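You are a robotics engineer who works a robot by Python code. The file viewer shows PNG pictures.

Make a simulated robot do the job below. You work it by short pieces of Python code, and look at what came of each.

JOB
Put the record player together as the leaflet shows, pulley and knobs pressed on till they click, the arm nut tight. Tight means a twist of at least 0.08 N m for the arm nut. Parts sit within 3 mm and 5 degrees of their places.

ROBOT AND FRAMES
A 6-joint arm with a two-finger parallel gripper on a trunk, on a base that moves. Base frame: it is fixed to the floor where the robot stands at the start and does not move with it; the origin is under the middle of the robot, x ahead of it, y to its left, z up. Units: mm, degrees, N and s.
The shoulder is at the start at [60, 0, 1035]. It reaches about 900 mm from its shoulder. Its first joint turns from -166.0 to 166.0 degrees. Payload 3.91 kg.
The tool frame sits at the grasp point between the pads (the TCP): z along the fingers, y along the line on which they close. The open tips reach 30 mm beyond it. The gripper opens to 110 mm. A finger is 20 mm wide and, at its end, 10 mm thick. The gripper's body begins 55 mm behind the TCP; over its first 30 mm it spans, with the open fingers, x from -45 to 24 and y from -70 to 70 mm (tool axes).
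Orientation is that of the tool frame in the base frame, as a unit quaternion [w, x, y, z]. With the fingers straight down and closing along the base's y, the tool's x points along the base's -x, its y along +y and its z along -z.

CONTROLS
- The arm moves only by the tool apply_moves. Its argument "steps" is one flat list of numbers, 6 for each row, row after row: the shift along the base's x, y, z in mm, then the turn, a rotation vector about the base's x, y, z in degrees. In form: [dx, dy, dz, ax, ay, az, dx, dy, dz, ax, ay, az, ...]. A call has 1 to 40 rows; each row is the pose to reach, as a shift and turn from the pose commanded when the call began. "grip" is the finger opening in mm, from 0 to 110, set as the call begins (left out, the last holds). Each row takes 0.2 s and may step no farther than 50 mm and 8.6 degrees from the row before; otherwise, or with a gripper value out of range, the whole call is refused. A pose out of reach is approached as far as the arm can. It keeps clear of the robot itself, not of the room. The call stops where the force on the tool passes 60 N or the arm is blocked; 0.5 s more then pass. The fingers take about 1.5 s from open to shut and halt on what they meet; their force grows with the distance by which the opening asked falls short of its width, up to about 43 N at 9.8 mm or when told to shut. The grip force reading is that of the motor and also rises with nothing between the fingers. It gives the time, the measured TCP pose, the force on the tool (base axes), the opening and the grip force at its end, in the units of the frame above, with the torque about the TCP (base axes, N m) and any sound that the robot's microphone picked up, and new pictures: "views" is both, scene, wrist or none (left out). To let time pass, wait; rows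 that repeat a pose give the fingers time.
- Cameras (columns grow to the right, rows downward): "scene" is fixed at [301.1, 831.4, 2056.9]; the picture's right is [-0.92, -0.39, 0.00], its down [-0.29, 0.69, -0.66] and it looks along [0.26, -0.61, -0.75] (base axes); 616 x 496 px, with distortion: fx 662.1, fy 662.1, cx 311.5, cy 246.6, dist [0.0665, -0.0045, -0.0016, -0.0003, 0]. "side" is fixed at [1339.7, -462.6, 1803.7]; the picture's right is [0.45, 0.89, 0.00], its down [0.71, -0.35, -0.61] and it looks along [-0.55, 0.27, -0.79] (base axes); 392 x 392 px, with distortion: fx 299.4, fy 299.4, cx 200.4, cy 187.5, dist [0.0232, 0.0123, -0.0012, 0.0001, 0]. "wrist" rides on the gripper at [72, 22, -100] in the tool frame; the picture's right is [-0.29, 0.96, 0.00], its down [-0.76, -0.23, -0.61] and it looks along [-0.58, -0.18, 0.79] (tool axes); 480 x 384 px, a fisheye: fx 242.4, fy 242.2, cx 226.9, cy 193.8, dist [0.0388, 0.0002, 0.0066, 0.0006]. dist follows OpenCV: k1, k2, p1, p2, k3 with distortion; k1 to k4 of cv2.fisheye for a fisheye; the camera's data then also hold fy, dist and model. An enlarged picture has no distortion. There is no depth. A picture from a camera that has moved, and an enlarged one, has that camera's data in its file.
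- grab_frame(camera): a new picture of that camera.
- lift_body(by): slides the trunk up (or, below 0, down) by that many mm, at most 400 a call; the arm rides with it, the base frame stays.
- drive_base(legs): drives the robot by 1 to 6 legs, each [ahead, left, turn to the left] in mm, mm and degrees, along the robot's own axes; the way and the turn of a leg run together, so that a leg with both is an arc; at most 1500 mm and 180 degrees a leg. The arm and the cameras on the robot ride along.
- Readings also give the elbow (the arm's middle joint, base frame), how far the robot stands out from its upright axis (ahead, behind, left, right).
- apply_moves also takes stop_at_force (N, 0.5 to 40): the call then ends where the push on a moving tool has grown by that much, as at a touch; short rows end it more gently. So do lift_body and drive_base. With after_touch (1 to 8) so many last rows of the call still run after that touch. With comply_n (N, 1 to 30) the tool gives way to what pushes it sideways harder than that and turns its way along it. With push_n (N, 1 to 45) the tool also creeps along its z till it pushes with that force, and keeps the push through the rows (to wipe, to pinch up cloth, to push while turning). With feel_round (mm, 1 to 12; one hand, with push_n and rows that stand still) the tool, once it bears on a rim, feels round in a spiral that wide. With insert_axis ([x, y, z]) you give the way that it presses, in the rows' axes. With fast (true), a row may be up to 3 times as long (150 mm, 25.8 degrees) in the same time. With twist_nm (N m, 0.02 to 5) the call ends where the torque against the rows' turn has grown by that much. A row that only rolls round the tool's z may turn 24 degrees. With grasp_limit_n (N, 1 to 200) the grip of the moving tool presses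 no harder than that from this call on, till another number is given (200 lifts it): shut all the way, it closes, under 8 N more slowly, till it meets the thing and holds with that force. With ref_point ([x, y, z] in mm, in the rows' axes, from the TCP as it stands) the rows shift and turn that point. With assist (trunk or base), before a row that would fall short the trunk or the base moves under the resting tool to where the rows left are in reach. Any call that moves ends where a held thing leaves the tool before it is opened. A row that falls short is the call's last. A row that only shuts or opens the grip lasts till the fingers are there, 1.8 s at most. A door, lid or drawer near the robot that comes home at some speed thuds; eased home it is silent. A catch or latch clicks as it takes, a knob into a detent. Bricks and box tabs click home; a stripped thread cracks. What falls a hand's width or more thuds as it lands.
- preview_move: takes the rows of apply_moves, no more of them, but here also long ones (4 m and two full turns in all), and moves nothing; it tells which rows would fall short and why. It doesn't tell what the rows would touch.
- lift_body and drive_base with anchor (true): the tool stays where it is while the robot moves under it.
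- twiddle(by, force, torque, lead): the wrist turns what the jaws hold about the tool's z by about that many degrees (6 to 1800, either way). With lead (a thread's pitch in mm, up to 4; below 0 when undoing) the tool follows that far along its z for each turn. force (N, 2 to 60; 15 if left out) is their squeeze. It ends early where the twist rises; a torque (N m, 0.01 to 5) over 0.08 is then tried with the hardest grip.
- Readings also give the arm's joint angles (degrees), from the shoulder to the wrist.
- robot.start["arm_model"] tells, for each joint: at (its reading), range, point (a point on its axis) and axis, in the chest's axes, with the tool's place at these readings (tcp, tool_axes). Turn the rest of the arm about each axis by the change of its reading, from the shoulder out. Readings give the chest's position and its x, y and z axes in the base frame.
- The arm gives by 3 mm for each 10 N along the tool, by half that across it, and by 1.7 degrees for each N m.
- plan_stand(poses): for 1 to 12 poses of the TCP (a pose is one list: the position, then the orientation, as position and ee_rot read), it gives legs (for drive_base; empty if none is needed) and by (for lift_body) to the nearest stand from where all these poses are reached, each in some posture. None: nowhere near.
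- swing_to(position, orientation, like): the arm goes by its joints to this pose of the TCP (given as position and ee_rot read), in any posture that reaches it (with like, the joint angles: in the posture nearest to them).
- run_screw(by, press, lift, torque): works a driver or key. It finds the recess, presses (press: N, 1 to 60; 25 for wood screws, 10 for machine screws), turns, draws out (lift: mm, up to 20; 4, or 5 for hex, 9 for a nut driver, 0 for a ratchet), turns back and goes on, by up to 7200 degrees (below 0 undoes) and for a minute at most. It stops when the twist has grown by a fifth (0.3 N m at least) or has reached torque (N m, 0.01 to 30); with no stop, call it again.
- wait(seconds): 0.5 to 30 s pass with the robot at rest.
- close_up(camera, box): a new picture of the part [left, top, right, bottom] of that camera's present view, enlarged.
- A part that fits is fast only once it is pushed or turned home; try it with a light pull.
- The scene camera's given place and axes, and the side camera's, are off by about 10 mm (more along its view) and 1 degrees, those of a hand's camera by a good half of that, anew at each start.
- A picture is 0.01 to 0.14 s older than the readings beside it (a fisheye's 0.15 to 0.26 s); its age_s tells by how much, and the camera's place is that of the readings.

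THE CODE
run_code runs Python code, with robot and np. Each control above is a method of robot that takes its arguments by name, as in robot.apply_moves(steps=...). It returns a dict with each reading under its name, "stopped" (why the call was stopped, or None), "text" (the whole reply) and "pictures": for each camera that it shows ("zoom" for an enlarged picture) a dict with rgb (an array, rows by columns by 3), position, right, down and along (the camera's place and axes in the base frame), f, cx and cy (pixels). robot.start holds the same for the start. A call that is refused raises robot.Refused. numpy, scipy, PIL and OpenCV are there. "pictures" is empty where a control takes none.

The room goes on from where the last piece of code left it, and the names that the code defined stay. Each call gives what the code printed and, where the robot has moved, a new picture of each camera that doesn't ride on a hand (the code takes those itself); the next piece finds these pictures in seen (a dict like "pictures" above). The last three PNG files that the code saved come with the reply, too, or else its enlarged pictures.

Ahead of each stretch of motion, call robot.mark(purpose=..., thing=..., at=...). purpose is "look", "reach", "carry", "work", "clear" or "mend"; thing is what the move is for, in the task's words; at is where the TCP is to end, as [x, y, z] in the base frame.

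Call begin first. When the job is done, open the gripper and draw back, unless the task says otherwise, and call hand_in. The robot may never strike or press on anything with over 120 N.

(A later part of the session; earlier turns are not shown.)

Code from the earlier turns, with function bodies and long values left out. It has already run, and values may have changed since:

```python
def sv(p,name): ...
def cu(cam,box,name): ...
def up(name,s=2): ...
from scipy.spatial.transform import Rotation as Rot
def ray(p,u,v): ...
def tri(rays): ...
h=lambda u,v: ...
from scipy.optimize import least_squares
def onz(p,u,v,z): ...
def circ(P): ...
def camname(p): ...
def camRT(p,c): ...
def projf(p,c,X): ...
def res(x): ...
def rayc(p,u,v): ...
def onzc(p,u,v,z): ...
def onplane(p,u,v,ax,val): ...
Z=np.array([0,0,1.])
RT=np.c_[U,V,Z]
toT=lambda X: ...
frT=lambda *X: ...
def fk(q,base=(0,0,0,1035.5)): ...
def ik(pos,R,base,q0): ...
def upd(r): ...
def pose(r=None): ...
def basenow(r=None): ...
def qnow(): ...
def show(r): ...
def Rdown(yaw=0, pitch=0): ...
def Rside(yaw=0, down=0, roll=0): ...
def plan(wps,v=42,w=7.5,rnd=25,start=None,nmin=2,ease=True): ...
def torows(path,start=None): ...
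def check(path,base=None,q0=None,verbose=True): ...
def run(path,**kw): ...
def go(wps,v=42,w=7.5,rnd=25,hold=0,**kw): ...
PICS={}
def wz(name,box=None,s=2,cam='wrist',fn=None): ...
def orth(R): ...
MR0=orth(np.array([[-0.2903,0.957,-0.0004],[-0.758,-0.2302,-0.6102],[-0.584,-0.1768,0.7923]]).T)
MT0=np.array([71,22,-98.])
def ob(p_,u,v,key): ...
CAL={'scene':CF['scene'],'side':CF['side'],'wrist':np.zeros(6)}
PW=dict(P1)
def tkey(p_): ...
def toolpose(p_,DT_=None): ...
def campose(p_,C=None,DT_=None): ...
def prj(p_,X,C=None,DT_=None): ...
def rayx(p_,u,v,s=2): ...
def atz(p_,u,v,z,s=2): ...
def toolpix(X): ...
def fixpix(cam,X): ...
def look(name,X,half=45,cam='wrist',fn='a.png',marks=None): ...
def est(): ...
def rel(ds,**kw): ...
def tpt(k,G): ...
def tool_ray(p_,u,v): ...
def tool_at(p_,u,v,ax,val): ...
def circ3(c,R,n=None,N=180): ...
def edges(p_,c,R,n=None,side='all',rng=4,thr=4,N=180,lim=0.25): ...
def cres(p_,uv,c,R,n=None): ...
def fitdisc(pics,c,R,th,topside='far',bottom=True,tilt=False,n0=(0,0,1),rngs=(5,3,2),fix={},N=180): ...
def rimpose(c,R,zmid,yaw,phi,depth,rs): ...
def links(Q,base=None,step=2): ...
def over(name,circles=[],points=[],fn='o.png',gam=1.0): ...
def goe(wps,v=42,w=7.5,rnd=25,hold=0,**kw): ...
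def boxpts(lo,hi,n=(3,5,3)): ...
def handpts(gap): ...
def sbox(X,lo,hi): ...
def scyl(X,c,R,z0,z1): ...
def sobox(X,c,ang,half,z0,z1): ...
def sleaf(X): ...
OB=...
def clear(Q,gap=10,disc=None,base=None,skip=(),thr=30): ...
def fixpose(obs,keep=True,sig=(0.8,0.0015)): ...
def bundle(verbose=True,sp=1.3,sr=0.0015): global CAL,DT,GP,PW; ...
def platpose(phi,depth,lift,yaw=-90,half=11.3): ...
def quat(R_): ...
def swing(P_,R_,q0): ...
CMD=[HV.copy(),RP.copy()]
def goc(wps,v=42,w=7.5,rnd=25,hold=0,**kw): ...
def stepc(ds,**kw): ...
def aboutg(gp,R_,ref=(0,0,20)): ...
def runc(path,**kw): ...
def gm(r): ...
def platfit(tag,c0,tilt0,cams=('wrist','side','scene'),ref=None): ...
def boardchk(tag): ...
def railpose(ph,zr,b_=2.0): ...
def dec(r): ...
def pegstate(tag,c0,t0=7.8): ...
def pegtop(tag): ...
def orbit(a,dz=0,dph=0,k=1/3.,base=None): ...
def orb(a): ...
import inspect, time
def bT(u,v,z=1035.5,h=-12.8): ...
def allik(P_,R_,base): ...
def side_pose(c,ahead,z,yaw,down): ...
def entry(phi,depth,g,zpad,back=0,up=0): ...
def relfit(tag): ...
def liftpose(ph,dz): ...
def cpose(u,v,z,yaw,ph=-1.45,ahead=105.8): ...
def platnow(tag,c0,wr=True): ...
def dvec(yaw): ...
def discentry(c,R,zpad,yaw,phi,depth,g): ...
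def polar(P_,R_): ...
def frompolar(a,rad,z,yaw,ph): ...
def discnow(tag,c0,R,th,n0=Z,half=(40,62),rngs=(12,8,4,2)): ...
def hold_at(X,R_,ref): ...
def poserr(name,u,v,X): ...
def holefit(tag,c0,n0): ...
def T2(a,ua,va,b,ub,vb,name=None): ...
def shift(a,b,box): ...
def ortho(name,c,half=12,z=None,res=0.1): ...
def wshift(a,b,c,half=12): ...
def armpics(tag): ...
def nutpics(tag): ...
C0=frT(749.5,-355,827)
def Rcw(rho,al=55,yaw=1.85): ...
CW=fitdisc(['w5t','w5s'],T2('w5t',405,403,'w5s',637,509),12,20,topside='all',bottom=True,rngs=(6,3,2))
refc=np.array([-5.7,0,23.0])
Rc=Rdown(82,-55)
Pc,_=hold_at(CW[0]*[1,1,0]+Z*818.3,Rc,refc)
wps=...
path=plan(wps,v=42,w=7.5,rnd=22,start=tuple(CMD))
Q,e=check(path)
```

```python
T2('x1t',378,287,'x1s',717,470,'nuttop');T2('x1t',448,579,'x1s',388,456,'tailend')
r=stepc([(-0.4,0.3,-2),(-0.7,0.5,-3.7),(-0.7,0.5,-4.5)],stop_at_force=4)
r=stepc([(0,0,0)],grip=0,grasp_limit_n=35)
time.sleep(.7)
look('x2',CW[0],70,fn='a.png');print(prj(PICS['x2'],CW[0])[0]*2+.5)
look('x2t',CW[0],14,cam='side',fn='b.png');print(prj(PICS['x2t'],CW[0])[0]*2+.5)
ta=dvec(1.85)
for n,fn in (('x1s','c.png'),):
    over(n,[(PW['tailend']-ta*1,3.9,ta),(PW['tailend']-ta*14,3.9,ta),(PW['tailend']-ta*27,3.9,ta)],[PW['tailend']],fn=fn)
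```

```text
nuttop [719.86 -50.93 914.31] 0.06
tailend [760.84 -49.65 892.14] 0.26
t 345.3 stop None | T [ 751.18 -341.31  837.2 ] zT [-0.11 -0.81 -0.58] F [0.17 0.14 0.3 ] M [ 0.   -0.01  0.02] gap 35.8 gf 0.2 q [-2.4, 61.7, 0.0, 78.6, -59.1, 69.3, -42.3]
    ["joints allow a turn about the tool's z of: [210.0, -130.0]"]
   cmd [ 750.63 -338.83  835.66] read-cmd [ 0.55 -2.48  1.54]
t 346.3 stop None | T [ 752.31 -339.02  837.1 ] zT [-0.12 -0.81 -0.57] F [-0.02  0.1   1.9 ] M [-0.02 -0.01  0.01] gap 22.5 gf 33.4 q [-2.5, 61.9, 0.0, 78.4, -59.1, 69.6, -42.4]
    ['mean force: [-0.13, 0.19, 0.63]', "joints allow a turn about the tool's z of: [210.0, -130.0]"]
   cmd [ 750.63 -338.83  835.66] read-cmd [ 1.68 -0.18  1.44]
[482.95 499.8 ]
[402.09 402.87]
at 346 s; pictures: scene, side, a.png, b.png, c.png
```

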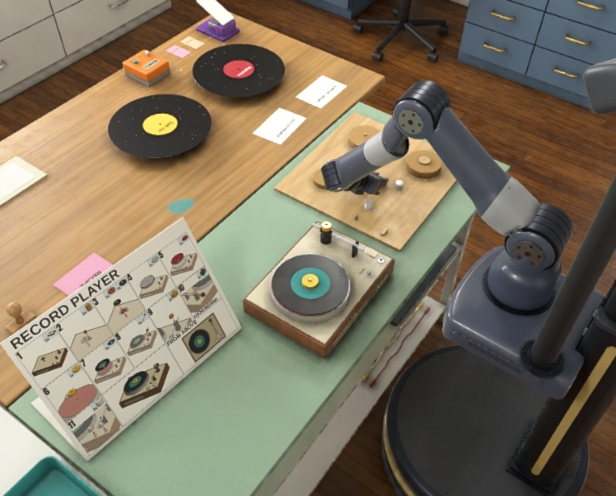

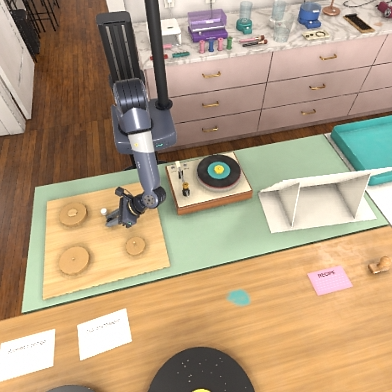

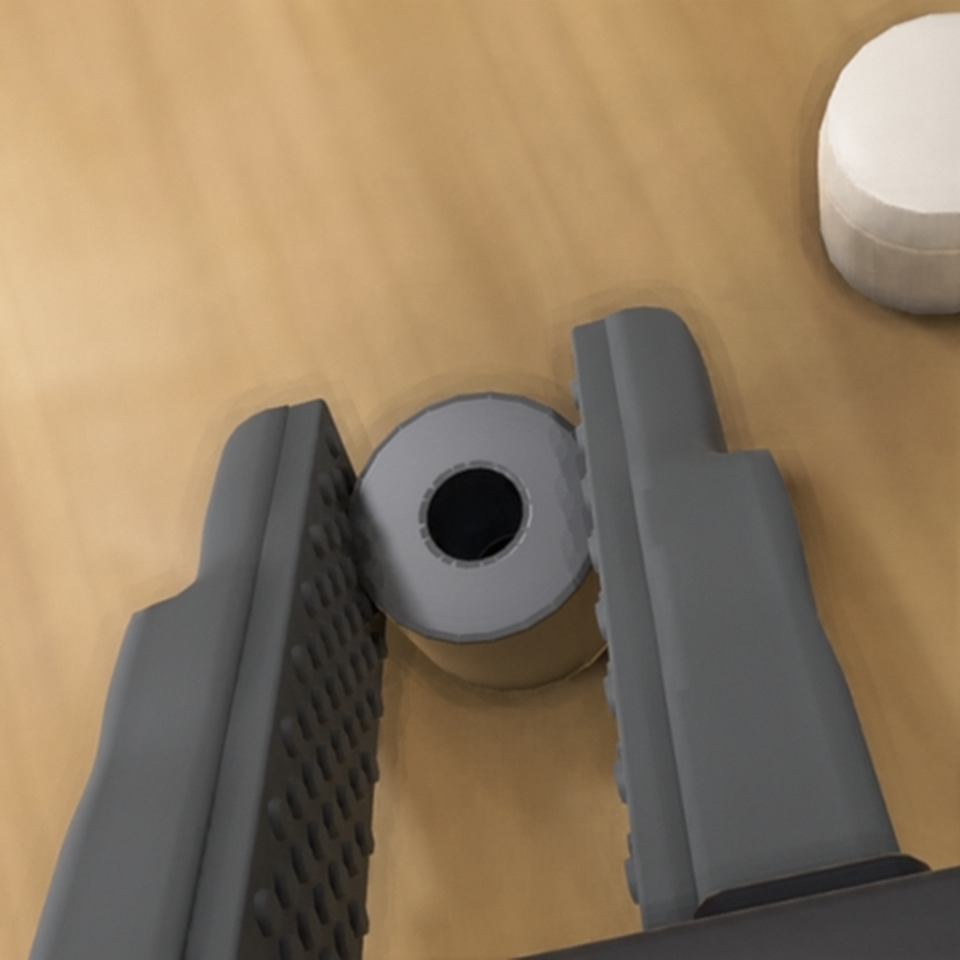

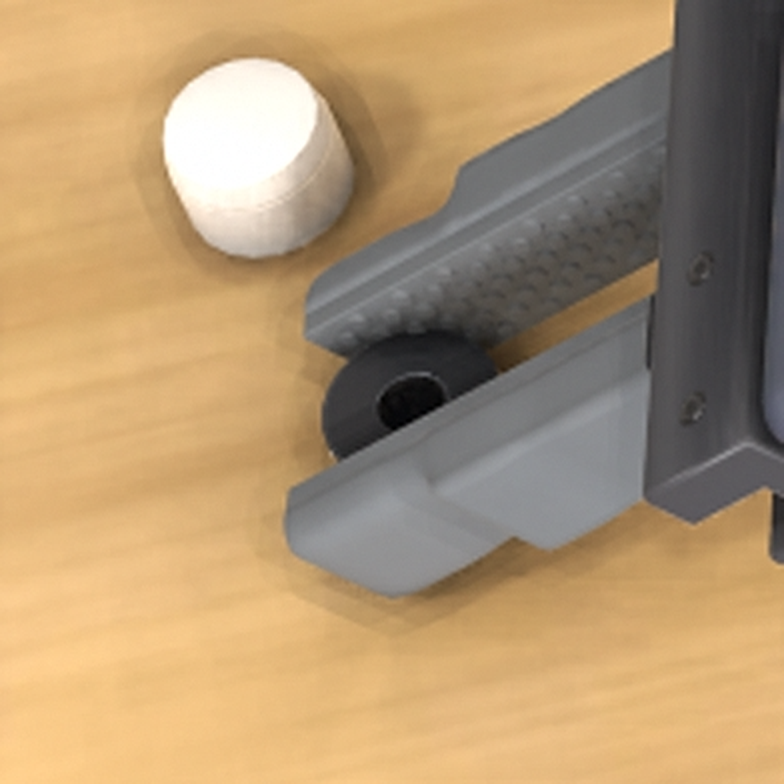

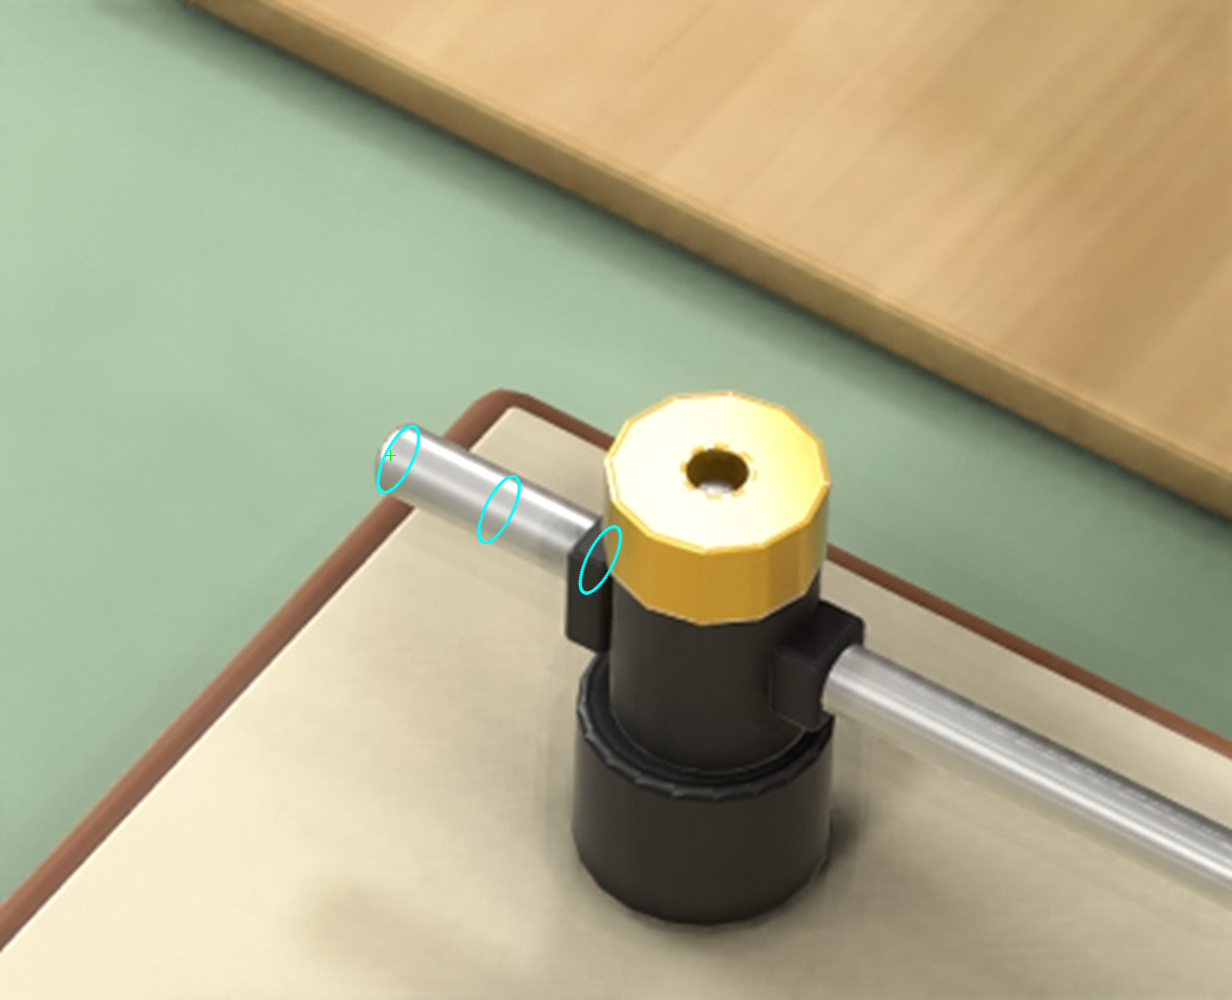

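```python
CMD[0]=CMD[0]+frT(0.8,-0.7,1.3)
o_,d_=tool_ray(PICS['x2'],475,514);axc=Rc.T@Z;hz=826.8-837.0
topc=o_+d_*((hz-o_@axc)/(d_@axc));botc=topc-axc*18.7;print(topc,botc,axc)
Rw=Rcw(-5);print(toT(Rw@axc))
endp=hold_at(PW['tailend']+ta*6,Rw,botc);print(toT(endp[0]))
wps=[(CMD[0]+Z*45,Rc),(frT(775,-265,935),Rdown(105,-30)),(frT(815,-150,965),Rdown(145,8)),(endp[0]+ta*24+frT(0,-14,26),Rcw(-5,57)),(endp[0]+ta*8+Z*1,Rw)]
path=plan(wps,v=42,w=7.8,rnd=20,start=tuple(CMD));path+=[(endp[0]+ta*s_,Rw) for s_ in (5,2.5,0.8,0)]
Q,e=check(path);clear(Q,gap=23,thr=28,skip=('cw',));print(Q[-8:].round())
print(robot.preview_move(steps=torows(path+[(endp[0]-ta*33,Rw)],tuple(CMD)))['text'])
```

```text
[ 0.17 -0.06 18.02] [-15.15  -0.06  28.75] [ 0.82  0.   -0.57]
[1.   0.03 0.  ]
[795.68 -47.29 906.95]
rows 25 ik err 0.8 qmin [ -15.   40.   26.  -59.   55. -166.] qmax [ -3.  73.  84.   5. 115. -43.] end [ -15.   72.   31.    4.  112. -165.] maxstep 11.0
clearances {('box', 'knobB'): (25.0, 0), ('fing', 'table'): (23.6, 0), ('fing', 'board'): (16.6, 0), ('fing', 'knobA'): (22.0, 0), ('fing', 'tonearm'): (8.7, 24), ('fing', 'plinth'): (18.9, 24)}
[[ -11.   66.   34.    3.  107. -161.]
 [ -13.   71.   26.    3.  114. -165.]
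 [ -14.   73.   26.    3.  115. -166.]
 [ -15.   73.   27.    3.  114. -165.]
 [ -15.   73.   29.    3.  113. -165.]
 [ -15.   72.   30.    3.  113. -165.]
 [ -15.   72.   31.    4.  112. -165.]
 [ -15.   72.   31.    4.  112. -165.]]
every row is in reach
at 346 s; pictures: scene, side
```

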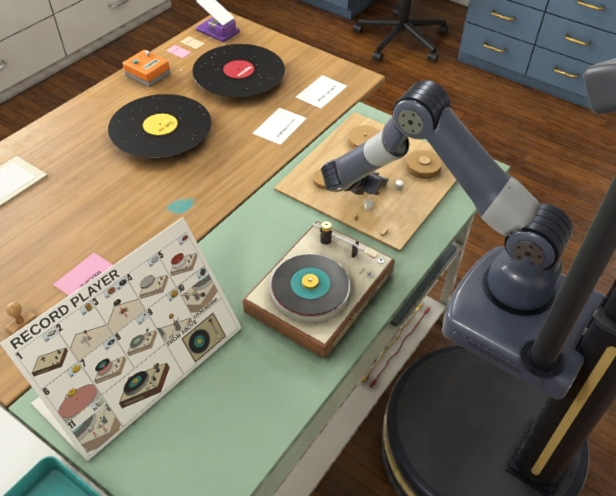

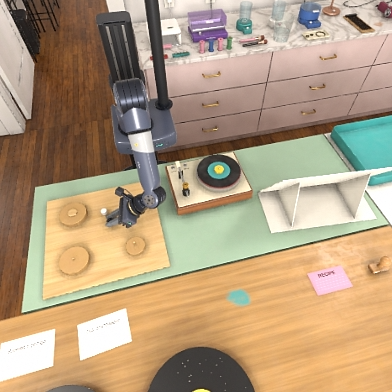

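```python
wps=[(CMD[0]+Z*45,Rc),(frT(775,-265,935),Rdown(105,-30)),(frT(800,-150,962),Rdown(145,5)),(endp[0]+ta*9+frT(0,-22,20),Rcw(-6,64)),(endp[0]+ta*4.5,Rw)]
path=plan(wps,v=42,w=7.8,rnd=16,start=tuple(CMD));path+=[(endp[0]+ta*s_,Rw) for s_ in (3,1.5,0.4,0)]
Q,e=check(path);clear(Q,gap=23,thr=22,skip=('cw',))
print([round(float((P_+R_@botc-PW['tailend'])@ta),1) for P_,R_ in path[-10:]])
assert e<0.1
robot.mark(purpose='carry',thing='counterweight',at=[float(a) for a in endp[0]-ta*33])
r=runc(path)
time.sleep(.7)
def cwpics(tag):
    look(tag,PW['tailend']+Z*5,60,fn='a.png',marks=['tailend','nuttop',topc,botc])
    look(tag+'s',PW['tailend'],20,cam='scene',fn='c.png',marks=['tailend',topc,botc])
    look(tag+'t',PW['tailend'],16,cam='side',fn='b.png',marks=['tailend',topc,botc])
cwpics('x3')
```

```text
rows 25 ik err 0.0 qmin [ -15.   40.   29.  -59.   54. -167.] qmax [ -3.  73.  84.   4. 113. -43.] end [ -15.   72.   31.    4.  112. -165.] maxstep 10.0
clearances {('fing', 'board'): (16.5, 0), ('fing', 'knobA'): (22.0, 0), ('fing', 'tonearm'): (8.7, 24), ('fing', 'plinth'): (18.9, 24)}
[18.3, 17.4, 17.0, 16.5, 12.1, 10.5, 9.0, 7.5, 6.4, 6.0]
t 351.5 stop None | T [795.45 -48.31 906.1 ] zT [-0.58 -0.09 -0.81] F [-0.34  0.13 -0.7 ] M [-0.01 -0.01  0.  ] gap 22.5 gf 33.6 q [-14.7, 71.8, 0.0, 31.0, 3.3, 112.6, -165.5]
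    ["joints allow a turn about the tool's z of: [330.0, 0.0]"]
   cmd [795.68 -47.29 906.95] read-cmd [-0.23 -1.02 -0.85]
  pred x3 tailend [463. 435.]
  pred x3 nuttop [601. 744.]
  pred x3 [ 0.17 -0.06 18.02] [408. 325.]
  pred x3 [-15.15  -0.06  28.75] [460. 404.]
  pred x3s tailend [619. 525.]
  pred x3s [ 0.17 -0.06 18.02] [420. 422.]
  pred x3s [-15.15  -0.06  28.75] [578. 499.]
  pred x3t tailend [400. 408.]
  pred x3t [ 0.17 -0.06 18.02] [434. 539.]
  pred x3t [-15.15  -0.06  28.75] [402. 442.]
at 352 s; pictures: scene, side, a.png, c.png, b.png
```

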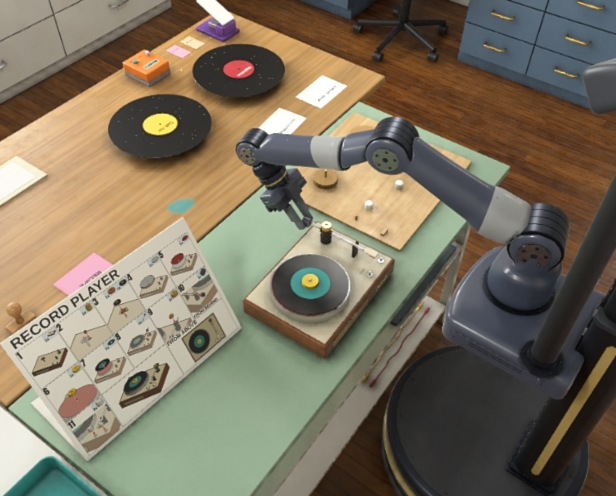

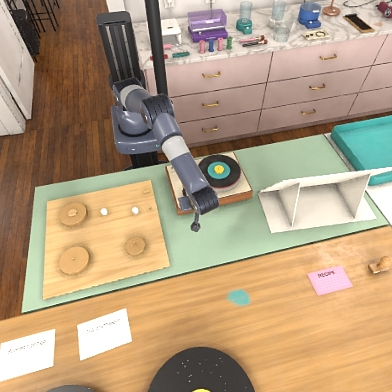

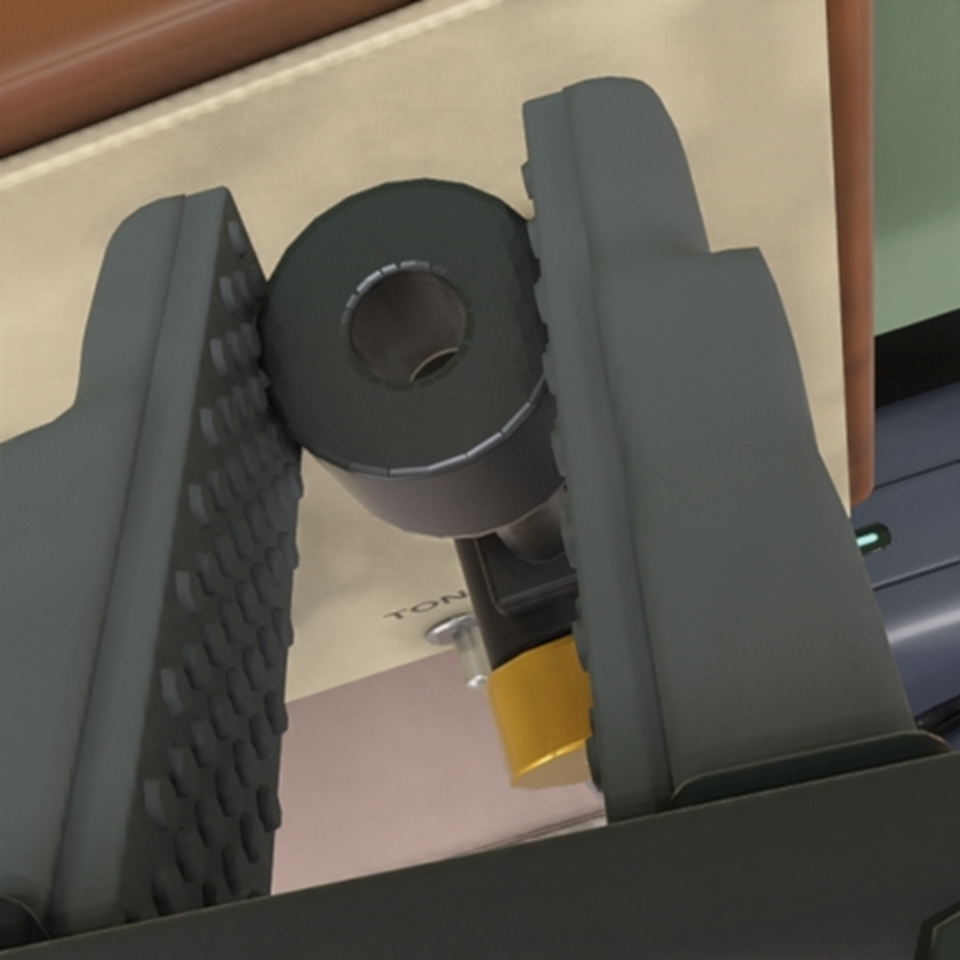

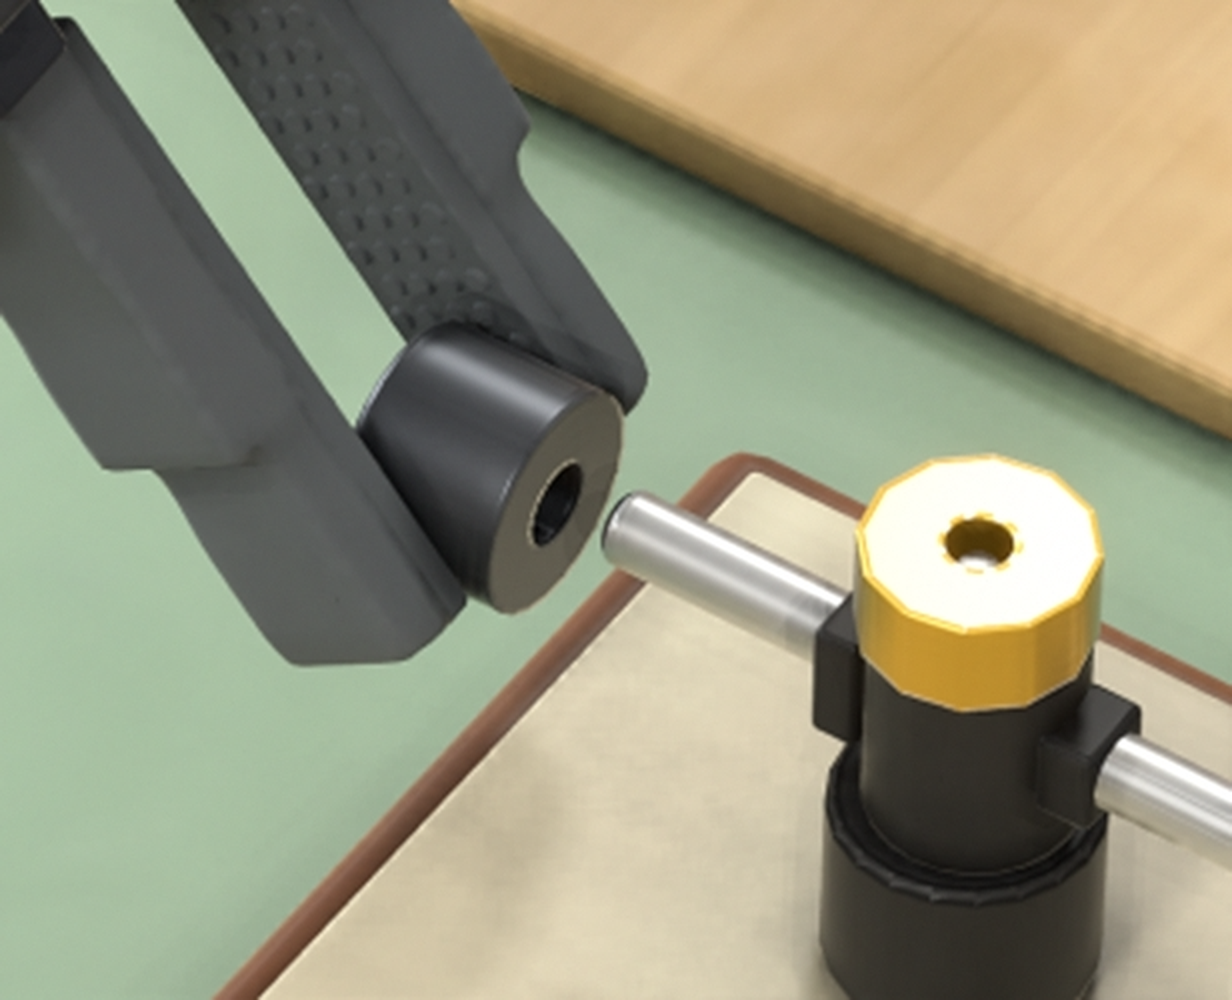

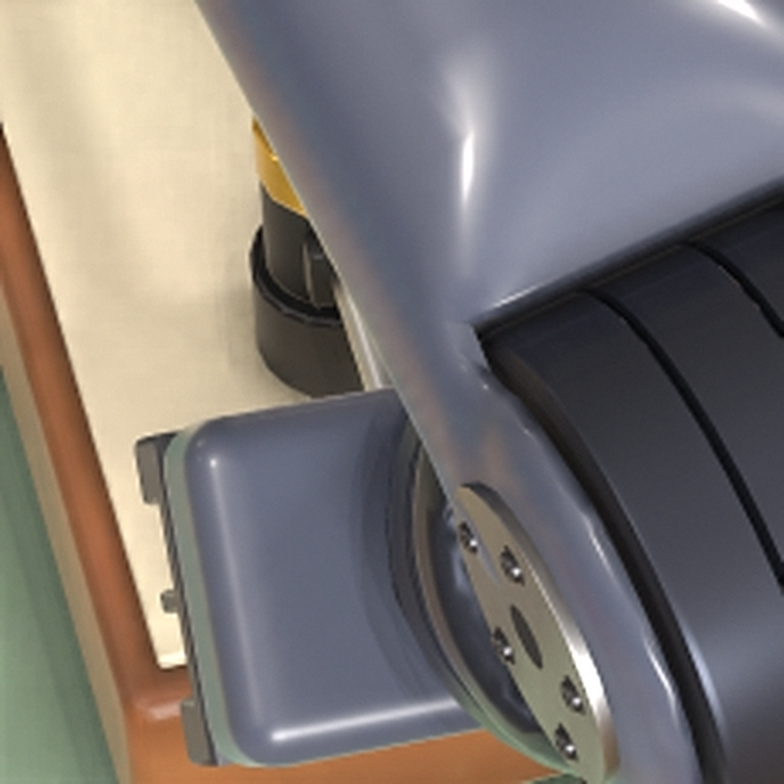

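```python
import inspect
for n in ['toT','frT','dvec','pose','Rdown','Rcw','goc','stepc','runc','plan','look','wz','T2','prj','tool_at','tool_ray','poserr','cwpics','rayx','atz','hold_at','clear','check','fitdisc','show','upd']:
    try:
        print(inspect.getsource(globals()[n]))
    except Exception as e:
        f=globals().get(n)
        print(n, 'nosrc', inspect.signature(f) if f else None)
print(CMD)
print({k:np.round(v,2) for k,v in PW.items()})
```

```text
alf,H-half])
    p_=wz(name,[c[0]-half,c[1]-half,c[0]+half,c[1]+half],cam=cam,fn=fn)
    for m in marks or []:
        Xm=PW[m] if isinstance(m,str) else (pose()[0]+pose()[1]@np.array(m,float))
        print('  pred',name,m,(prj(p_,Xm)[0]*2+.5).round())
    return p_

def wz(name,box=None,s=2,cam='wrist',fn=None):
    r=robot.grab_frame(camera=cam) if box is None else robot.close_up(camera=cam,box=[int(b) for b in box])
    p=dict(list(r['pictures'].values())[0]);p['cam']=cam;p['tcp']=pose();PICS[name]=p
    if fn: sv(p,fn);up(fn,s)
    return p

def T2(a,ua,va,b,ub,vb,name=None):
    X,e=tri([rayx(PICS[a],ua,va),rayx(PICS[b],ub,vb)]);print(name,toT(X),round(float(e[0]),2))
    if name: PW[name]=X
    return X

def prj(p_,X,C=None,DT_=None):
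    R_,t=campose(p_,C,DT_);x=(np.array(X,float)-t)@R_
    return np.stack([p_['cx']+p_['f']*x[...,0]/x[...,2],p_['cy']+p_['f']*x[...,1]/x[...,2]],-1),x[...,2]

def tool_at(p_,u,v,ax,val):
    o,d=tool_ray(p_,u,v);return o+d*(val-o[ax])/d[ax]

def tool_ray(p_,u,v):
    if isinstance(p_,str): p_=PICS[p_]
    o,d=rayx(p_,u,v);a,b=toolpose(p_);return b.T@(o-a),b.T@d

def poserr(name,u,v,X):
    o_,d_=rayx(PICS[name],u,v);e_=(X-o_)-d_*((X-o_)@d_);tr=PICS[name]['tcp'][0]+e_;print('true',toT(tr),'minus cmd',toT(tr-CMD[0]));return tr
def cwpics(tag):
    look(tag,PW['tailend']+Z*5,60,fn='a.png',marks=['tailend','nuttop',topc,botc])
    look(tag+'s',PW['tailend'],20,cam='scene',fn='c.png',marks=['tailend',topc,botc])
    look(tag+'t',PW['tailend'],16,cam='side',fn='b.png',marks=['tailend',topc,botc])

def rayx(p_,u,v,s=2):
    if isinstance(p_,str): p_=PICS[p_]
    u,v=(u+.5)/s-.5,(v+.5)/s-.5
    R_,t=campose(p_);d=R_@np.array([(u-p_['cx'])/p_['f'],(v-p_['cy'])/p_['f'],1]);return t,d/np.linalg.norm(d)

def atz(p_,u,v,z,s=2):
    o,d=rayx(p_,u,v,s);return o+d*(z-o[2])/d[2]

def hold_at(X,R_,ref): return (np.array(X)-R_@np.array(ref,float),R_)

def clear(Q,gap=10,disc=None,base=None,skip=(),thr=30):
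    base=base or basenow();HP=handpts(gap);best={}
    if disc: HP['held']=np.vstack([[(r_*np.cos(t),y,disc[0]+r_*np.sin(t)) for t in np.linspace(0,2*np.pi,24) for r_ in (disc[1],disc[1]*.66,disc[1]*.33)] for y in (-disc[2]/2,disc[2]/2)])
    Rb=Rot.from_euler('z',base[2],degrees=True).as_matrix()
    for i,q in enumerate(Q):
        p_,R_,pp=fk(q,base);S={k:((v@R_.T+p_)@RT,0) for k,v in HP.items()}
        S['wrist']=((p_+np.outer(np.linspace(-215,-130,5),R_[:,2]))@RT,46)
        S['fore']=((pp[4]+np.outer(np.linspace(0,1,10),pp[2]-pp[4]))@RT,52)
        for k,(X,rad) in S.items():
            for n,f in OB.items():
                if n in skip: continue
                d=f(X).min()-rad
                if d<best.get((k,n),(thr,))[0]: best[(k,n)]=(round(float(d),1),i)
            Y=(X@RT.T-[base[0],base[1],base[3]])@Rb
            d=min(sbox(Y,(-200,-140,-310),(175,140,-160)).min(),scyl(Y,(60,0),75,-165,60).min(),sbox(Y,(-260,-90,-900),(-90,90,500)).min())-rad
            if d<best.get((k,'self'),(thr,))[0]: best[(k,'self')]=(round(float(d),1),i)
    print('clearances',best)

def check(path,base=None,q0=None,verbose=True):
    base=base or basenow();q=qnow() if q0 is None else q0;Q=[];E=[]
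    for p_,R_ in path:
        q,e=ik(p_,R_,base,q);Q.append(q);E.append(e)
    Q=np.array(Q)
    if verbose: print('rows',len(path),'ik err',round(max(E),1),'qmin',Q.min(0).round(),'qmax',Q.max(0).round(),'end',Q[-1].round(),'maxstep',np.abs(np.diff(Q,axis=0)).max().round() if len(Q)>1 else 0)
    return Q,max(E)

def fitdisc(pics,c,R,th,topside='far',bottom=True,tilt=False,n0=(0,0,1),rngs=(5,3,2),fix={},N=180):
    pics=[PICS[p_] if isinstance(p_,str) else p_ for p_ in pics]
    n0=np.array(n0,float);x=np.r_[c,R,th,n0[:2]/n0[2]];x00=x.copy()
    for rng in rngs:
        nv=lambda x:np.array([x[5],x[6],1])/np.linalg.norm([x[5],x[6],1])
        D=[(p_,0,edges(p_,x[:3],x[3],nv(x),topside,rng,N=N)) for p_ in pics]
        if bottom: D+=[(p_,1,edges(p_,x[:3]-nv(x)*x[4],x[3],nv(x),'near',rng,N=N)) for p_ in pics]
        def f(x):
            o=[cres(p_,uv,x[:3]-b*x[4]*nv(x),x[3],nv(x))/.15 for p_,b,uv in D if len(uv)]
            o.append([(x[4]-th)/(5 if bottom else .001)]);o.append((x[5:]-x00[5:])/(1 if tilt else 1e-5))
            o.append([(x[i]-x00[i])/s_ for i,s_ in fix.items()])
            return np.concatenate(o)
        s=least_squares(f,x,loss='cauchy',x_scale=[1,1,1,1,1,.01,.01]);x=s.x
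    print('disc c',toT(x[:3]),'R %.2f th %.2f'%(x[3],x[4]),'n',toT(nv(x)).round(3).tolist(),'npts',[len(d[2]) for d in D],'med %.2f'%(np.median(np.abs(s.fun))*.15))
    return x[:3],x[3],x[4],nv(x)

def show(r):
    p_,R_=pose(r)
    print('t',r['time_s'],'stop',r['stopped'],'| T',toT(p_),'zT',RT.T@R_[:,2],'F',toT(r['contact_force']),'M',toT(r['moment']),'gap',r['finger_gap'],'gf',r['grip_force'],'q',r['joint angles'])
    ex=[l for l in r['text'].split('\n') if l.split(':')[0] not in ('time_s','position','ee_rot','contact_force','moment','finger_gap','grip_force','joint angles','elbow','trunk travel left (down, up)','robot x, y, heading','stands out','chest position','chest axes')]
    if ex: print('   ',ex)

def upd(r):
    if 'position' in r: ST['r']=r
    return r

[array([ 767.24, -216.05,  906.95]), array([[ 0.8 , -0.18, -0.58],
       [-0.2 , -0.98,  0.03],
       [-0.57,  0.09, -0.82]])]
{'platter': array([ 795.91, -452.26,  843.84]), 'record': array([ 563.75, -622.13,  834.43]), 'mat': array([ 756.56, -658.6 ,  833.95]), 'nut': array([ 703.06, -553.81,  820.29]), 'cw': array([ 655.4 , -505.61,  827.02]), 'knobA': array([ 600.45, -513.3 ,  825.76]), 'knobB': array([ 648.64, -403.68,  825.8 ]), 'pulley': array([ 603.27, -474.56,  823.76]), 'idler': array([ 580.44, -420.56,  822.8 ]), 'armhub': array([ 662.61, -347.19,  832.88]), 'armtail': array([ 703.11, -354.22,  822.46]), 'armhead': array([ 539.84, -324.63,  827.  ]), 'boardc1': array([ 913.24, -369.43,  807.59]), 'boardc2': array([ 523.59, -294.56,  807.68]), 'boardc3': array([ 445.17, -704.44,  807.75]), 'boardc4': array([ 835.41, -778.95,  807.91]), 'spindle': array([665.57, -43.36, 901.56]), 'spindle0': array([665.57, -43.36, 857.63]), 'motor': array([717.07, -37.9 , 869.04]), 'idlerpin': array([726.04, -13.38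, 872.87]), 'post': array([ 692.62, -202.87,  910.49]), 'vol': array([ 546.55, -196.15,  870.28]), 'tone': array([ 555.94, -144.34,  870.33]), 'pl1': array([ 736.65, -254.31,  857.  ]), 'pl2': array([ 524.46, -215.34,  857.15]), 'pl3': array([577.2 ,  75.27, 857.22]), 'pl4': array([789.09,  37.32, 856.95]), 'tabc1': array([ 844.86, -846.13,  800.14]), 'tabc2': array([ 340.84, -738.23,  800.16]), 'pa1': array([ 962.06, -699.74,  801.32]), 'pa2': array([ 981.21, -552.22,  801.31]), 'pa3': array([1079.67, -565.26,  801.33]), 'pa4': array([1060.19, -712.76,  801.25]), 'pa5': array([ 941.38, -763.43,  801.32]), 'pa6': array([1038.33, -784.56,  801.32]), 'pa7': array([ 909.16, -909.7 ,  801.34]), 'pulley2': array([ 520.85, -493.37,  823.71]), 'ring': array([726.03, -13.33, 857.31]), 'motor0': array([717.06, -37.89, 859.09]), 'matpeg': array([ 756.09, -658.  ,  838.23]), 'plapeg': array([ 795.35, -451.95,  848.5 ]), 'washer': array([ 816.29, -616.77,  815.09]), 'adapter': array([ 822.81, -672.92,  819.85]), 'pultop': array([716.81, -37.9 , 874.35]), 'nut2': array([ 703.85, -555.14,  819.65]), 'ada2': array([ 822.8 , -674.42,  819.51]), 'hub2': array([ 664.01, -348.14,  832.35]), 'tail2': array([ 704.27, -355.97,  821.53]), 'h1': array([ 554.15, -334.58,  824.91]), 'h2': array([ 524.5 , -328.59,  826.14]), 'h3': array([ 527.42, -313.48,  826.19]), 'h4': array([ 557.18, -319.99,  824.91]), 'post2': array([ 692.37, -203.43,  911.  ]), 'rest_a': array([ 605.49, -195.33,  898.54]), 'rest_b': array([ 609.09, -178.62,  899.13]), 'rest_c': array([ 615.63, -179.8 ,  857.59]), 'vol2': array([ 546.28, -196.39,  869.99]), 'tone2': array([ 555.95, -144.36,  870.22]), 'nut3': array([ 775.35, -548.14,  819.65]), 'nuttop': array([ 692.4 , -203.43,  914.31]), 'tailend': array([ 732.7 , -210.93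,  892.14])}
at 352 s; pictures: none, as the robot has not moved
```

```python
cwpics('x4')
print(toT(pose()[0]), toT(CMD[0]), topc, botc, axc, ta, toT(endp) if np.size(endp)==3 else endp)
```

```text
pred x4 tailend [463. 435.]
  pred x4 nuttop [601. 744.]
  pred x4 [ 0.17 -0.06 18.02] [408. 325.]
  pred x4 [-15.15  -0.06  28.75] [460. 404.]
  pred x4s tailend [619. 525.]
  pred x4s [ 0.17 -0.06 18.02] [420. 422.]
  pred x4s [-15.15  -0.06  28.75] [578. 499.]
  pred x4t tailend [400. 408.]
  pred x4t [ 0.17 -0.06 18.02] [434. 539.]
  pred x4t [-15.15  -0.06  28.75] [402. 442.]
Traceback (most recent call last):
  File "code155", line 2, in <module>
    print(toT(pose()[0]), toT(CMD[0]), topc, botc, axc, ta, toT(endp) if np.size(endp)==3 else endp)
                                                                         ~~~~~~~^^^^^^
ValueError: setting an array element with a sequence. The requested array has an inhomogeneous shape after 2 dimensions. The detected shape was (2, 3) + inhomogeneous part.
at 352 s; pictures: a.png, c.png, b.png
```

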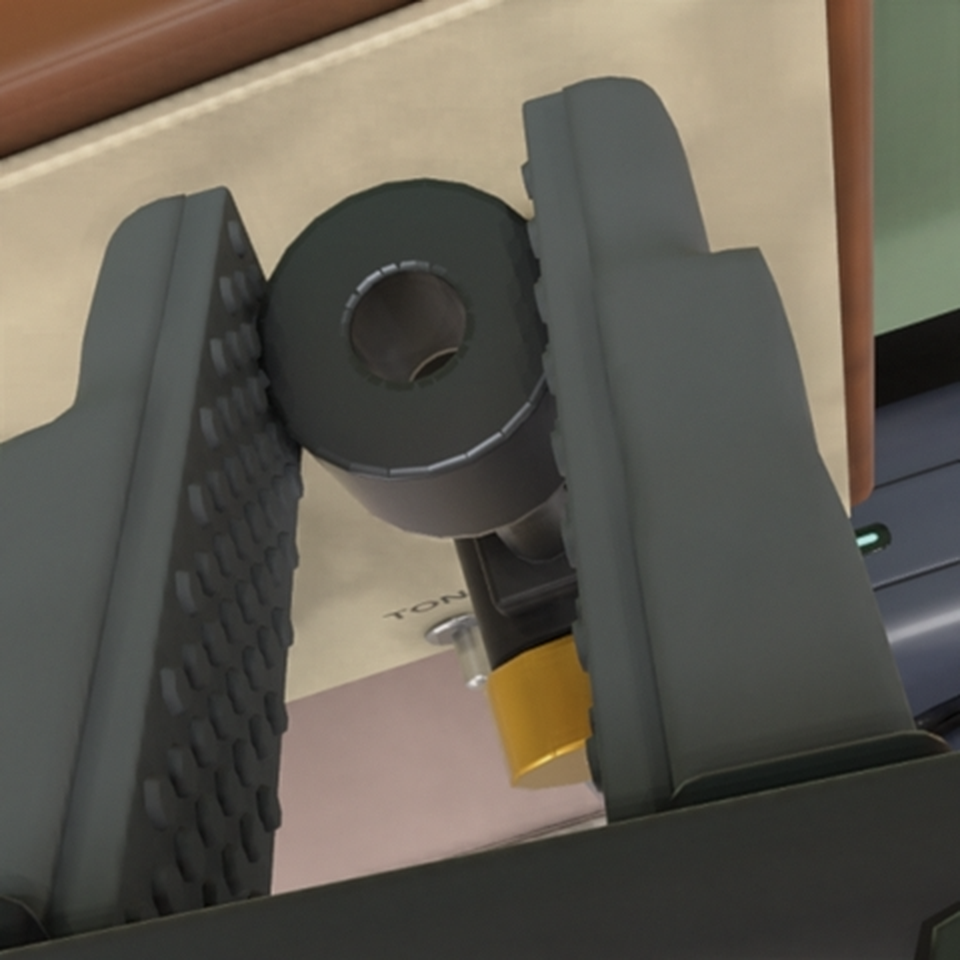

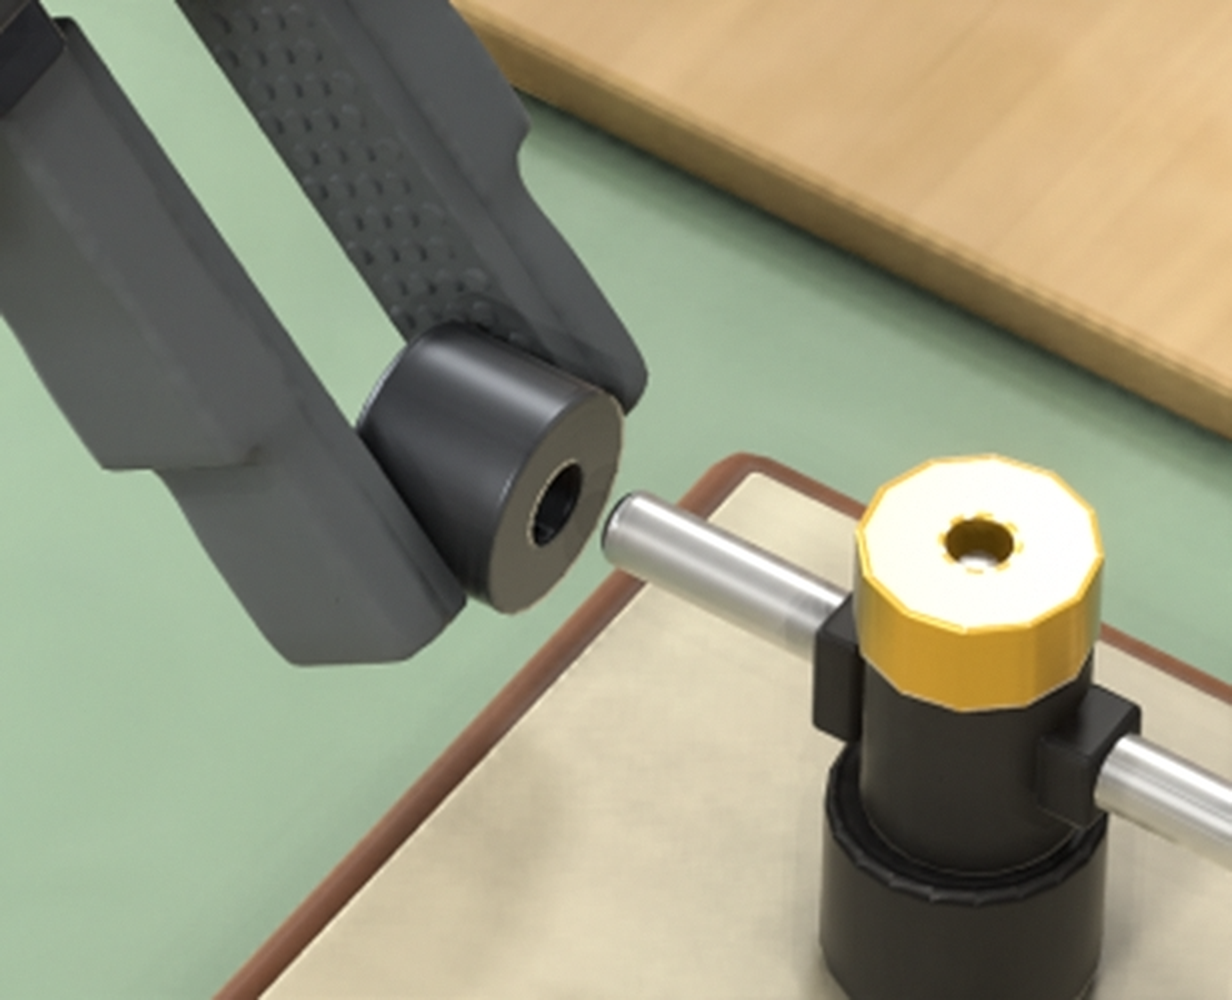

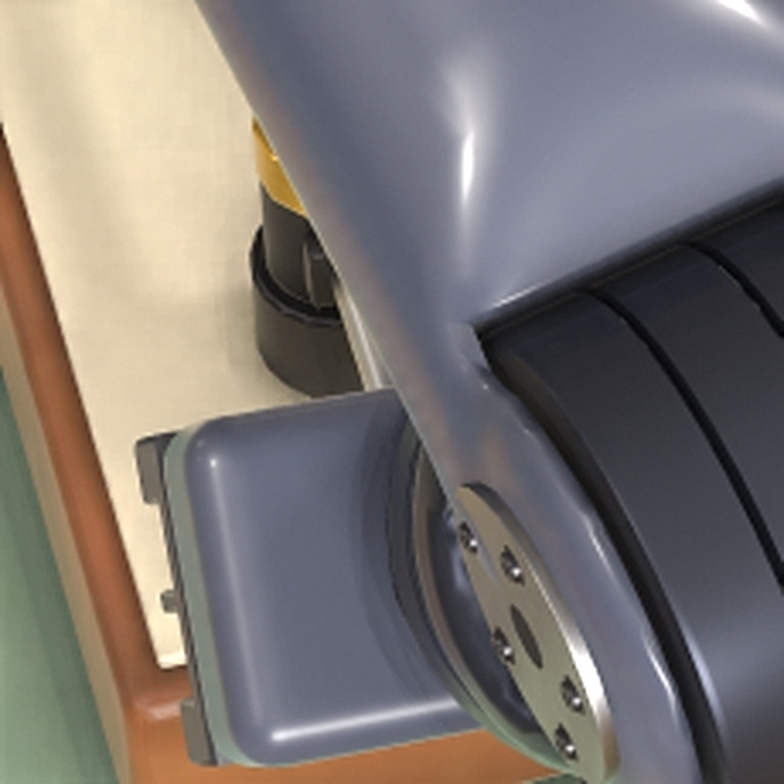

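```python
def circ(c,n,R,N=60):
    n=n/np.linalg.norm(n);a=np.cross(n,Z if abs(n[2])<.9 else [1,0,0]);a/=np.linalg.norm(a);b=np.cross(n,a)
    return np.array([c+R*(a*np.cos(t)+b*np.sin(t)) for t in np.linspace(0,2*np.pi,N)])
import cv2
def draw(name,curves,fn,s=2):
    p_=PICS[name];im=cv2.resize(np.ascontiguousarray(p_['rgb'][:,:,::-1]),None,fx=s,fy=s,interpolation=cv2.INTER_CUBIC)
    for C,col in curves:
        uv=(prj(p_,C)[0]+.5)*s-.5
        for u,v in np.atleast_2d(uv): cv2.circle(im,(int(round(u*16)),int(round(v*16))),16,col,-1,cv2.LINE_AA,4)
    cv2.imwrite(fn,im)
te=PW['tailend']
look('x5',te-ta*22,30,fn='a.png')
P_,R_=pose()
cur=[(circ(te,ta,3.9),(0,0,255)),(circ(te-ta*27,ta,3.9),(0,0,255)),(circ(PW['nuttop'],Z,11.7),(255,0,0)),(circ(PW['nuttop']-Z*9.5,Z,11.7),(255,0,0)),(circ(PW['tone2'],Z,3),(0,255,0)),
     (circ(P_+R_@botc,R_@axc,11.7),(0,255,255)),(circ(P_+R_@botc,R_@axc,4.35),(0,255,255)),(circ(P_+R_@topc,R_@axc,11.7),(0,255,255))]
draw('x5',cur,'a.png');draw('x4s',cur,'c.png')
print(toT(P_),toT(CMD[0]),toT(R_@axc),toT(CMD[1]@axc),toT(ta))
```

```text
[795.45 -48.31 906.1 ] [795.68 -47.29 906.95] [ 1.    0.04 -0.01] [1.   0.03 0.  ] [1.   0.03 0.  ]
at 352 s; pictures: a.png, c.png
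```

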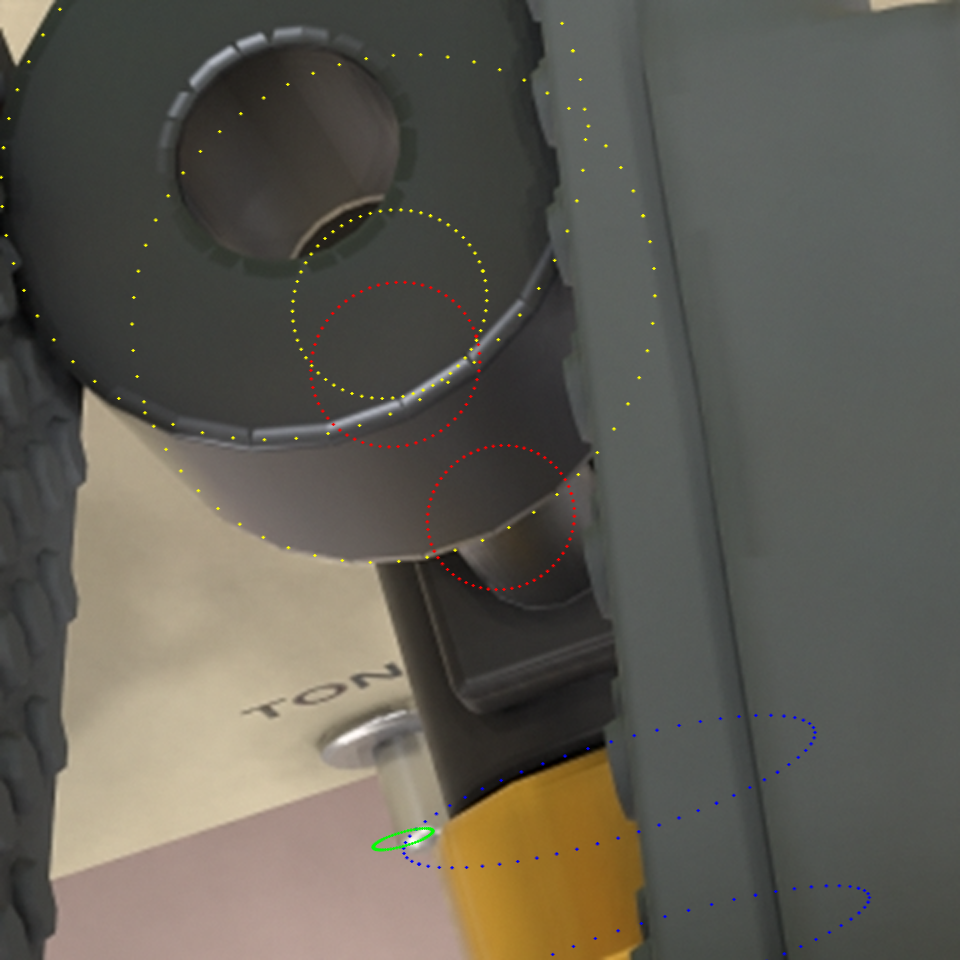

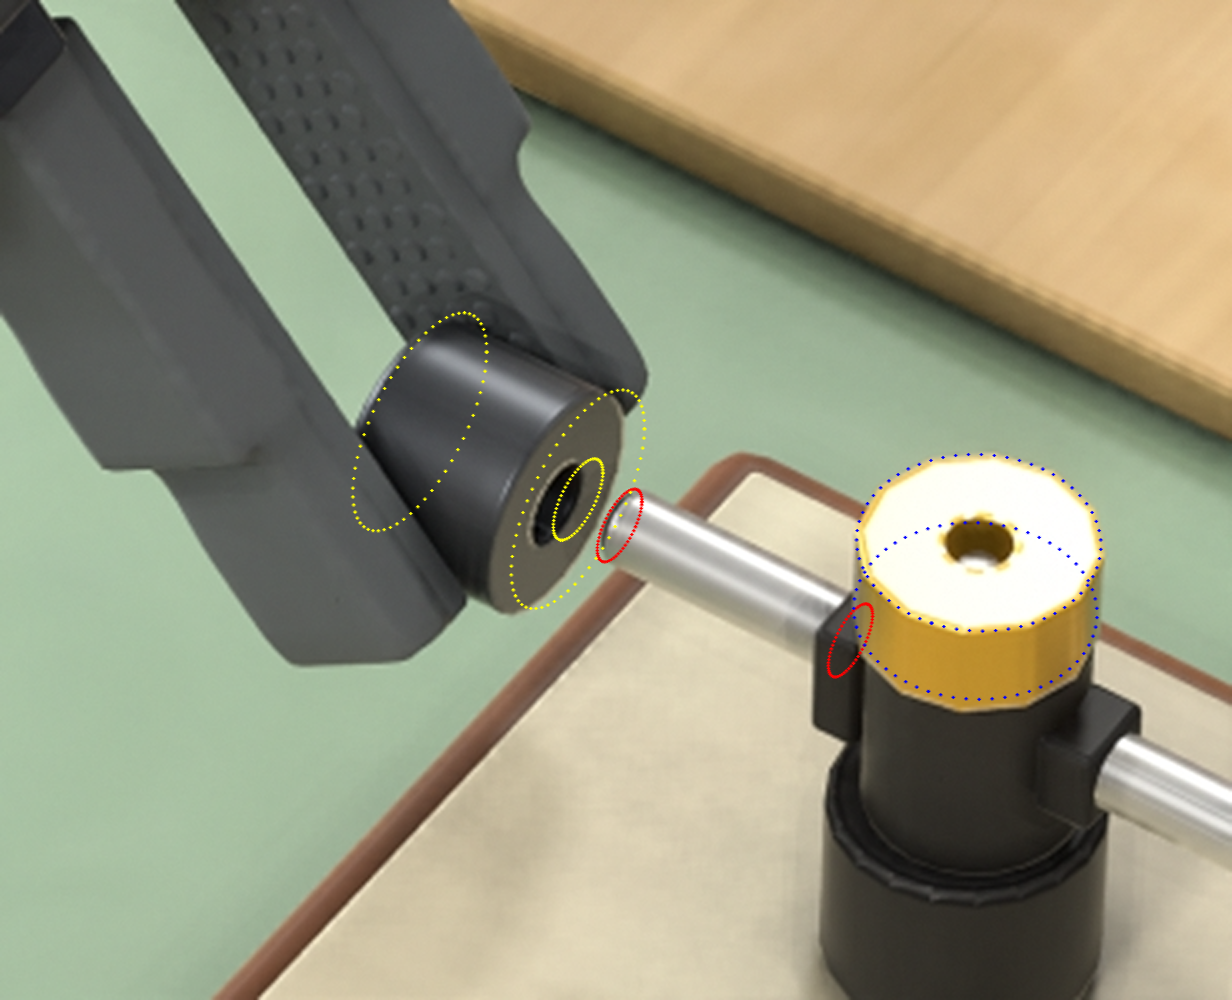

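```python
P0,R0_=pose()
def wprj(p_,X,P,R):
    c=CAL['wrist'];Rc=R@Rot.from_rotvec(c[3:]).as_matrix()@MR0;t=P+R@(MT0+c[:3]);x=(np.array(X)-t)@Rc
    return (np.stack([p_['cx']+p_['f']*x[...,0]/x[...,2],p_['cy']+p_['f']*x[...,1]/x[...,2]],-1)+.5)*2-.5
def f(x):
    P=P0+x[:3];R=Rot.from_rotvec(np.radians(x[3:6])).as_matrix()@R0_
    o=[((prj(PICS['x4s'],P+R@botc)[0]+.5)*2-.5-[555.5,503.5])/2]
    o.append((wprj(PICS['x5'],te-ta*x[6],P,R)-[541,536])/4)
    o.append((wprj(PICS['x5'],PW['tone2']+frT(0,-.4,0),P,R)-[410,838])/8)
    nb=wprj(PICS['x5'],circ(PW['nuttop']-Z*10.3,Z,11.6,200),P,R);o.append([(nb[:,0].min()-442)/6])
    o.append(x[:3]/2);o.append(x[3:6]/.4);o.append([(x[6]-27)/1.5])
    return np.concatenate(o)
s=least_squares(f,np.r_[np.zeros(6),27]);x=s.x;print(toT(x[:3]),toT(x[3:6]),x[6],s.fun.round(1))
P=P0+x[:3];R=Rot.from_rotvec(np.radians(x[3:6])).as_matrix()@R0_
d=P+R@botc-te;print('bore minus tail end: along',d@ta,'lateral',toT(d-ta*(d@ta)),'axis',(RT.T@R@axc).round(3),'true-cmd',toT(P-CMD[0]))
```

```text
[ 1.7   1.63 -0.67] [-0.17  0.1   0.12] 28.755245171736664 [-0.5  0.6 -0.4 -0.4  1.3  0.3 -1.3  1.   0.6 -0.3 -0.4  0.3  0.3  1.2]
bore minus tail end: along 7.383558733402729 lateral [-0.01  0.31 -1.28] axis [ 1.    0.04 -0.01] true-cmd [ 1.47  0.61 -1.52]
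at 352 s; pictures: none, as the robot has not moved
```

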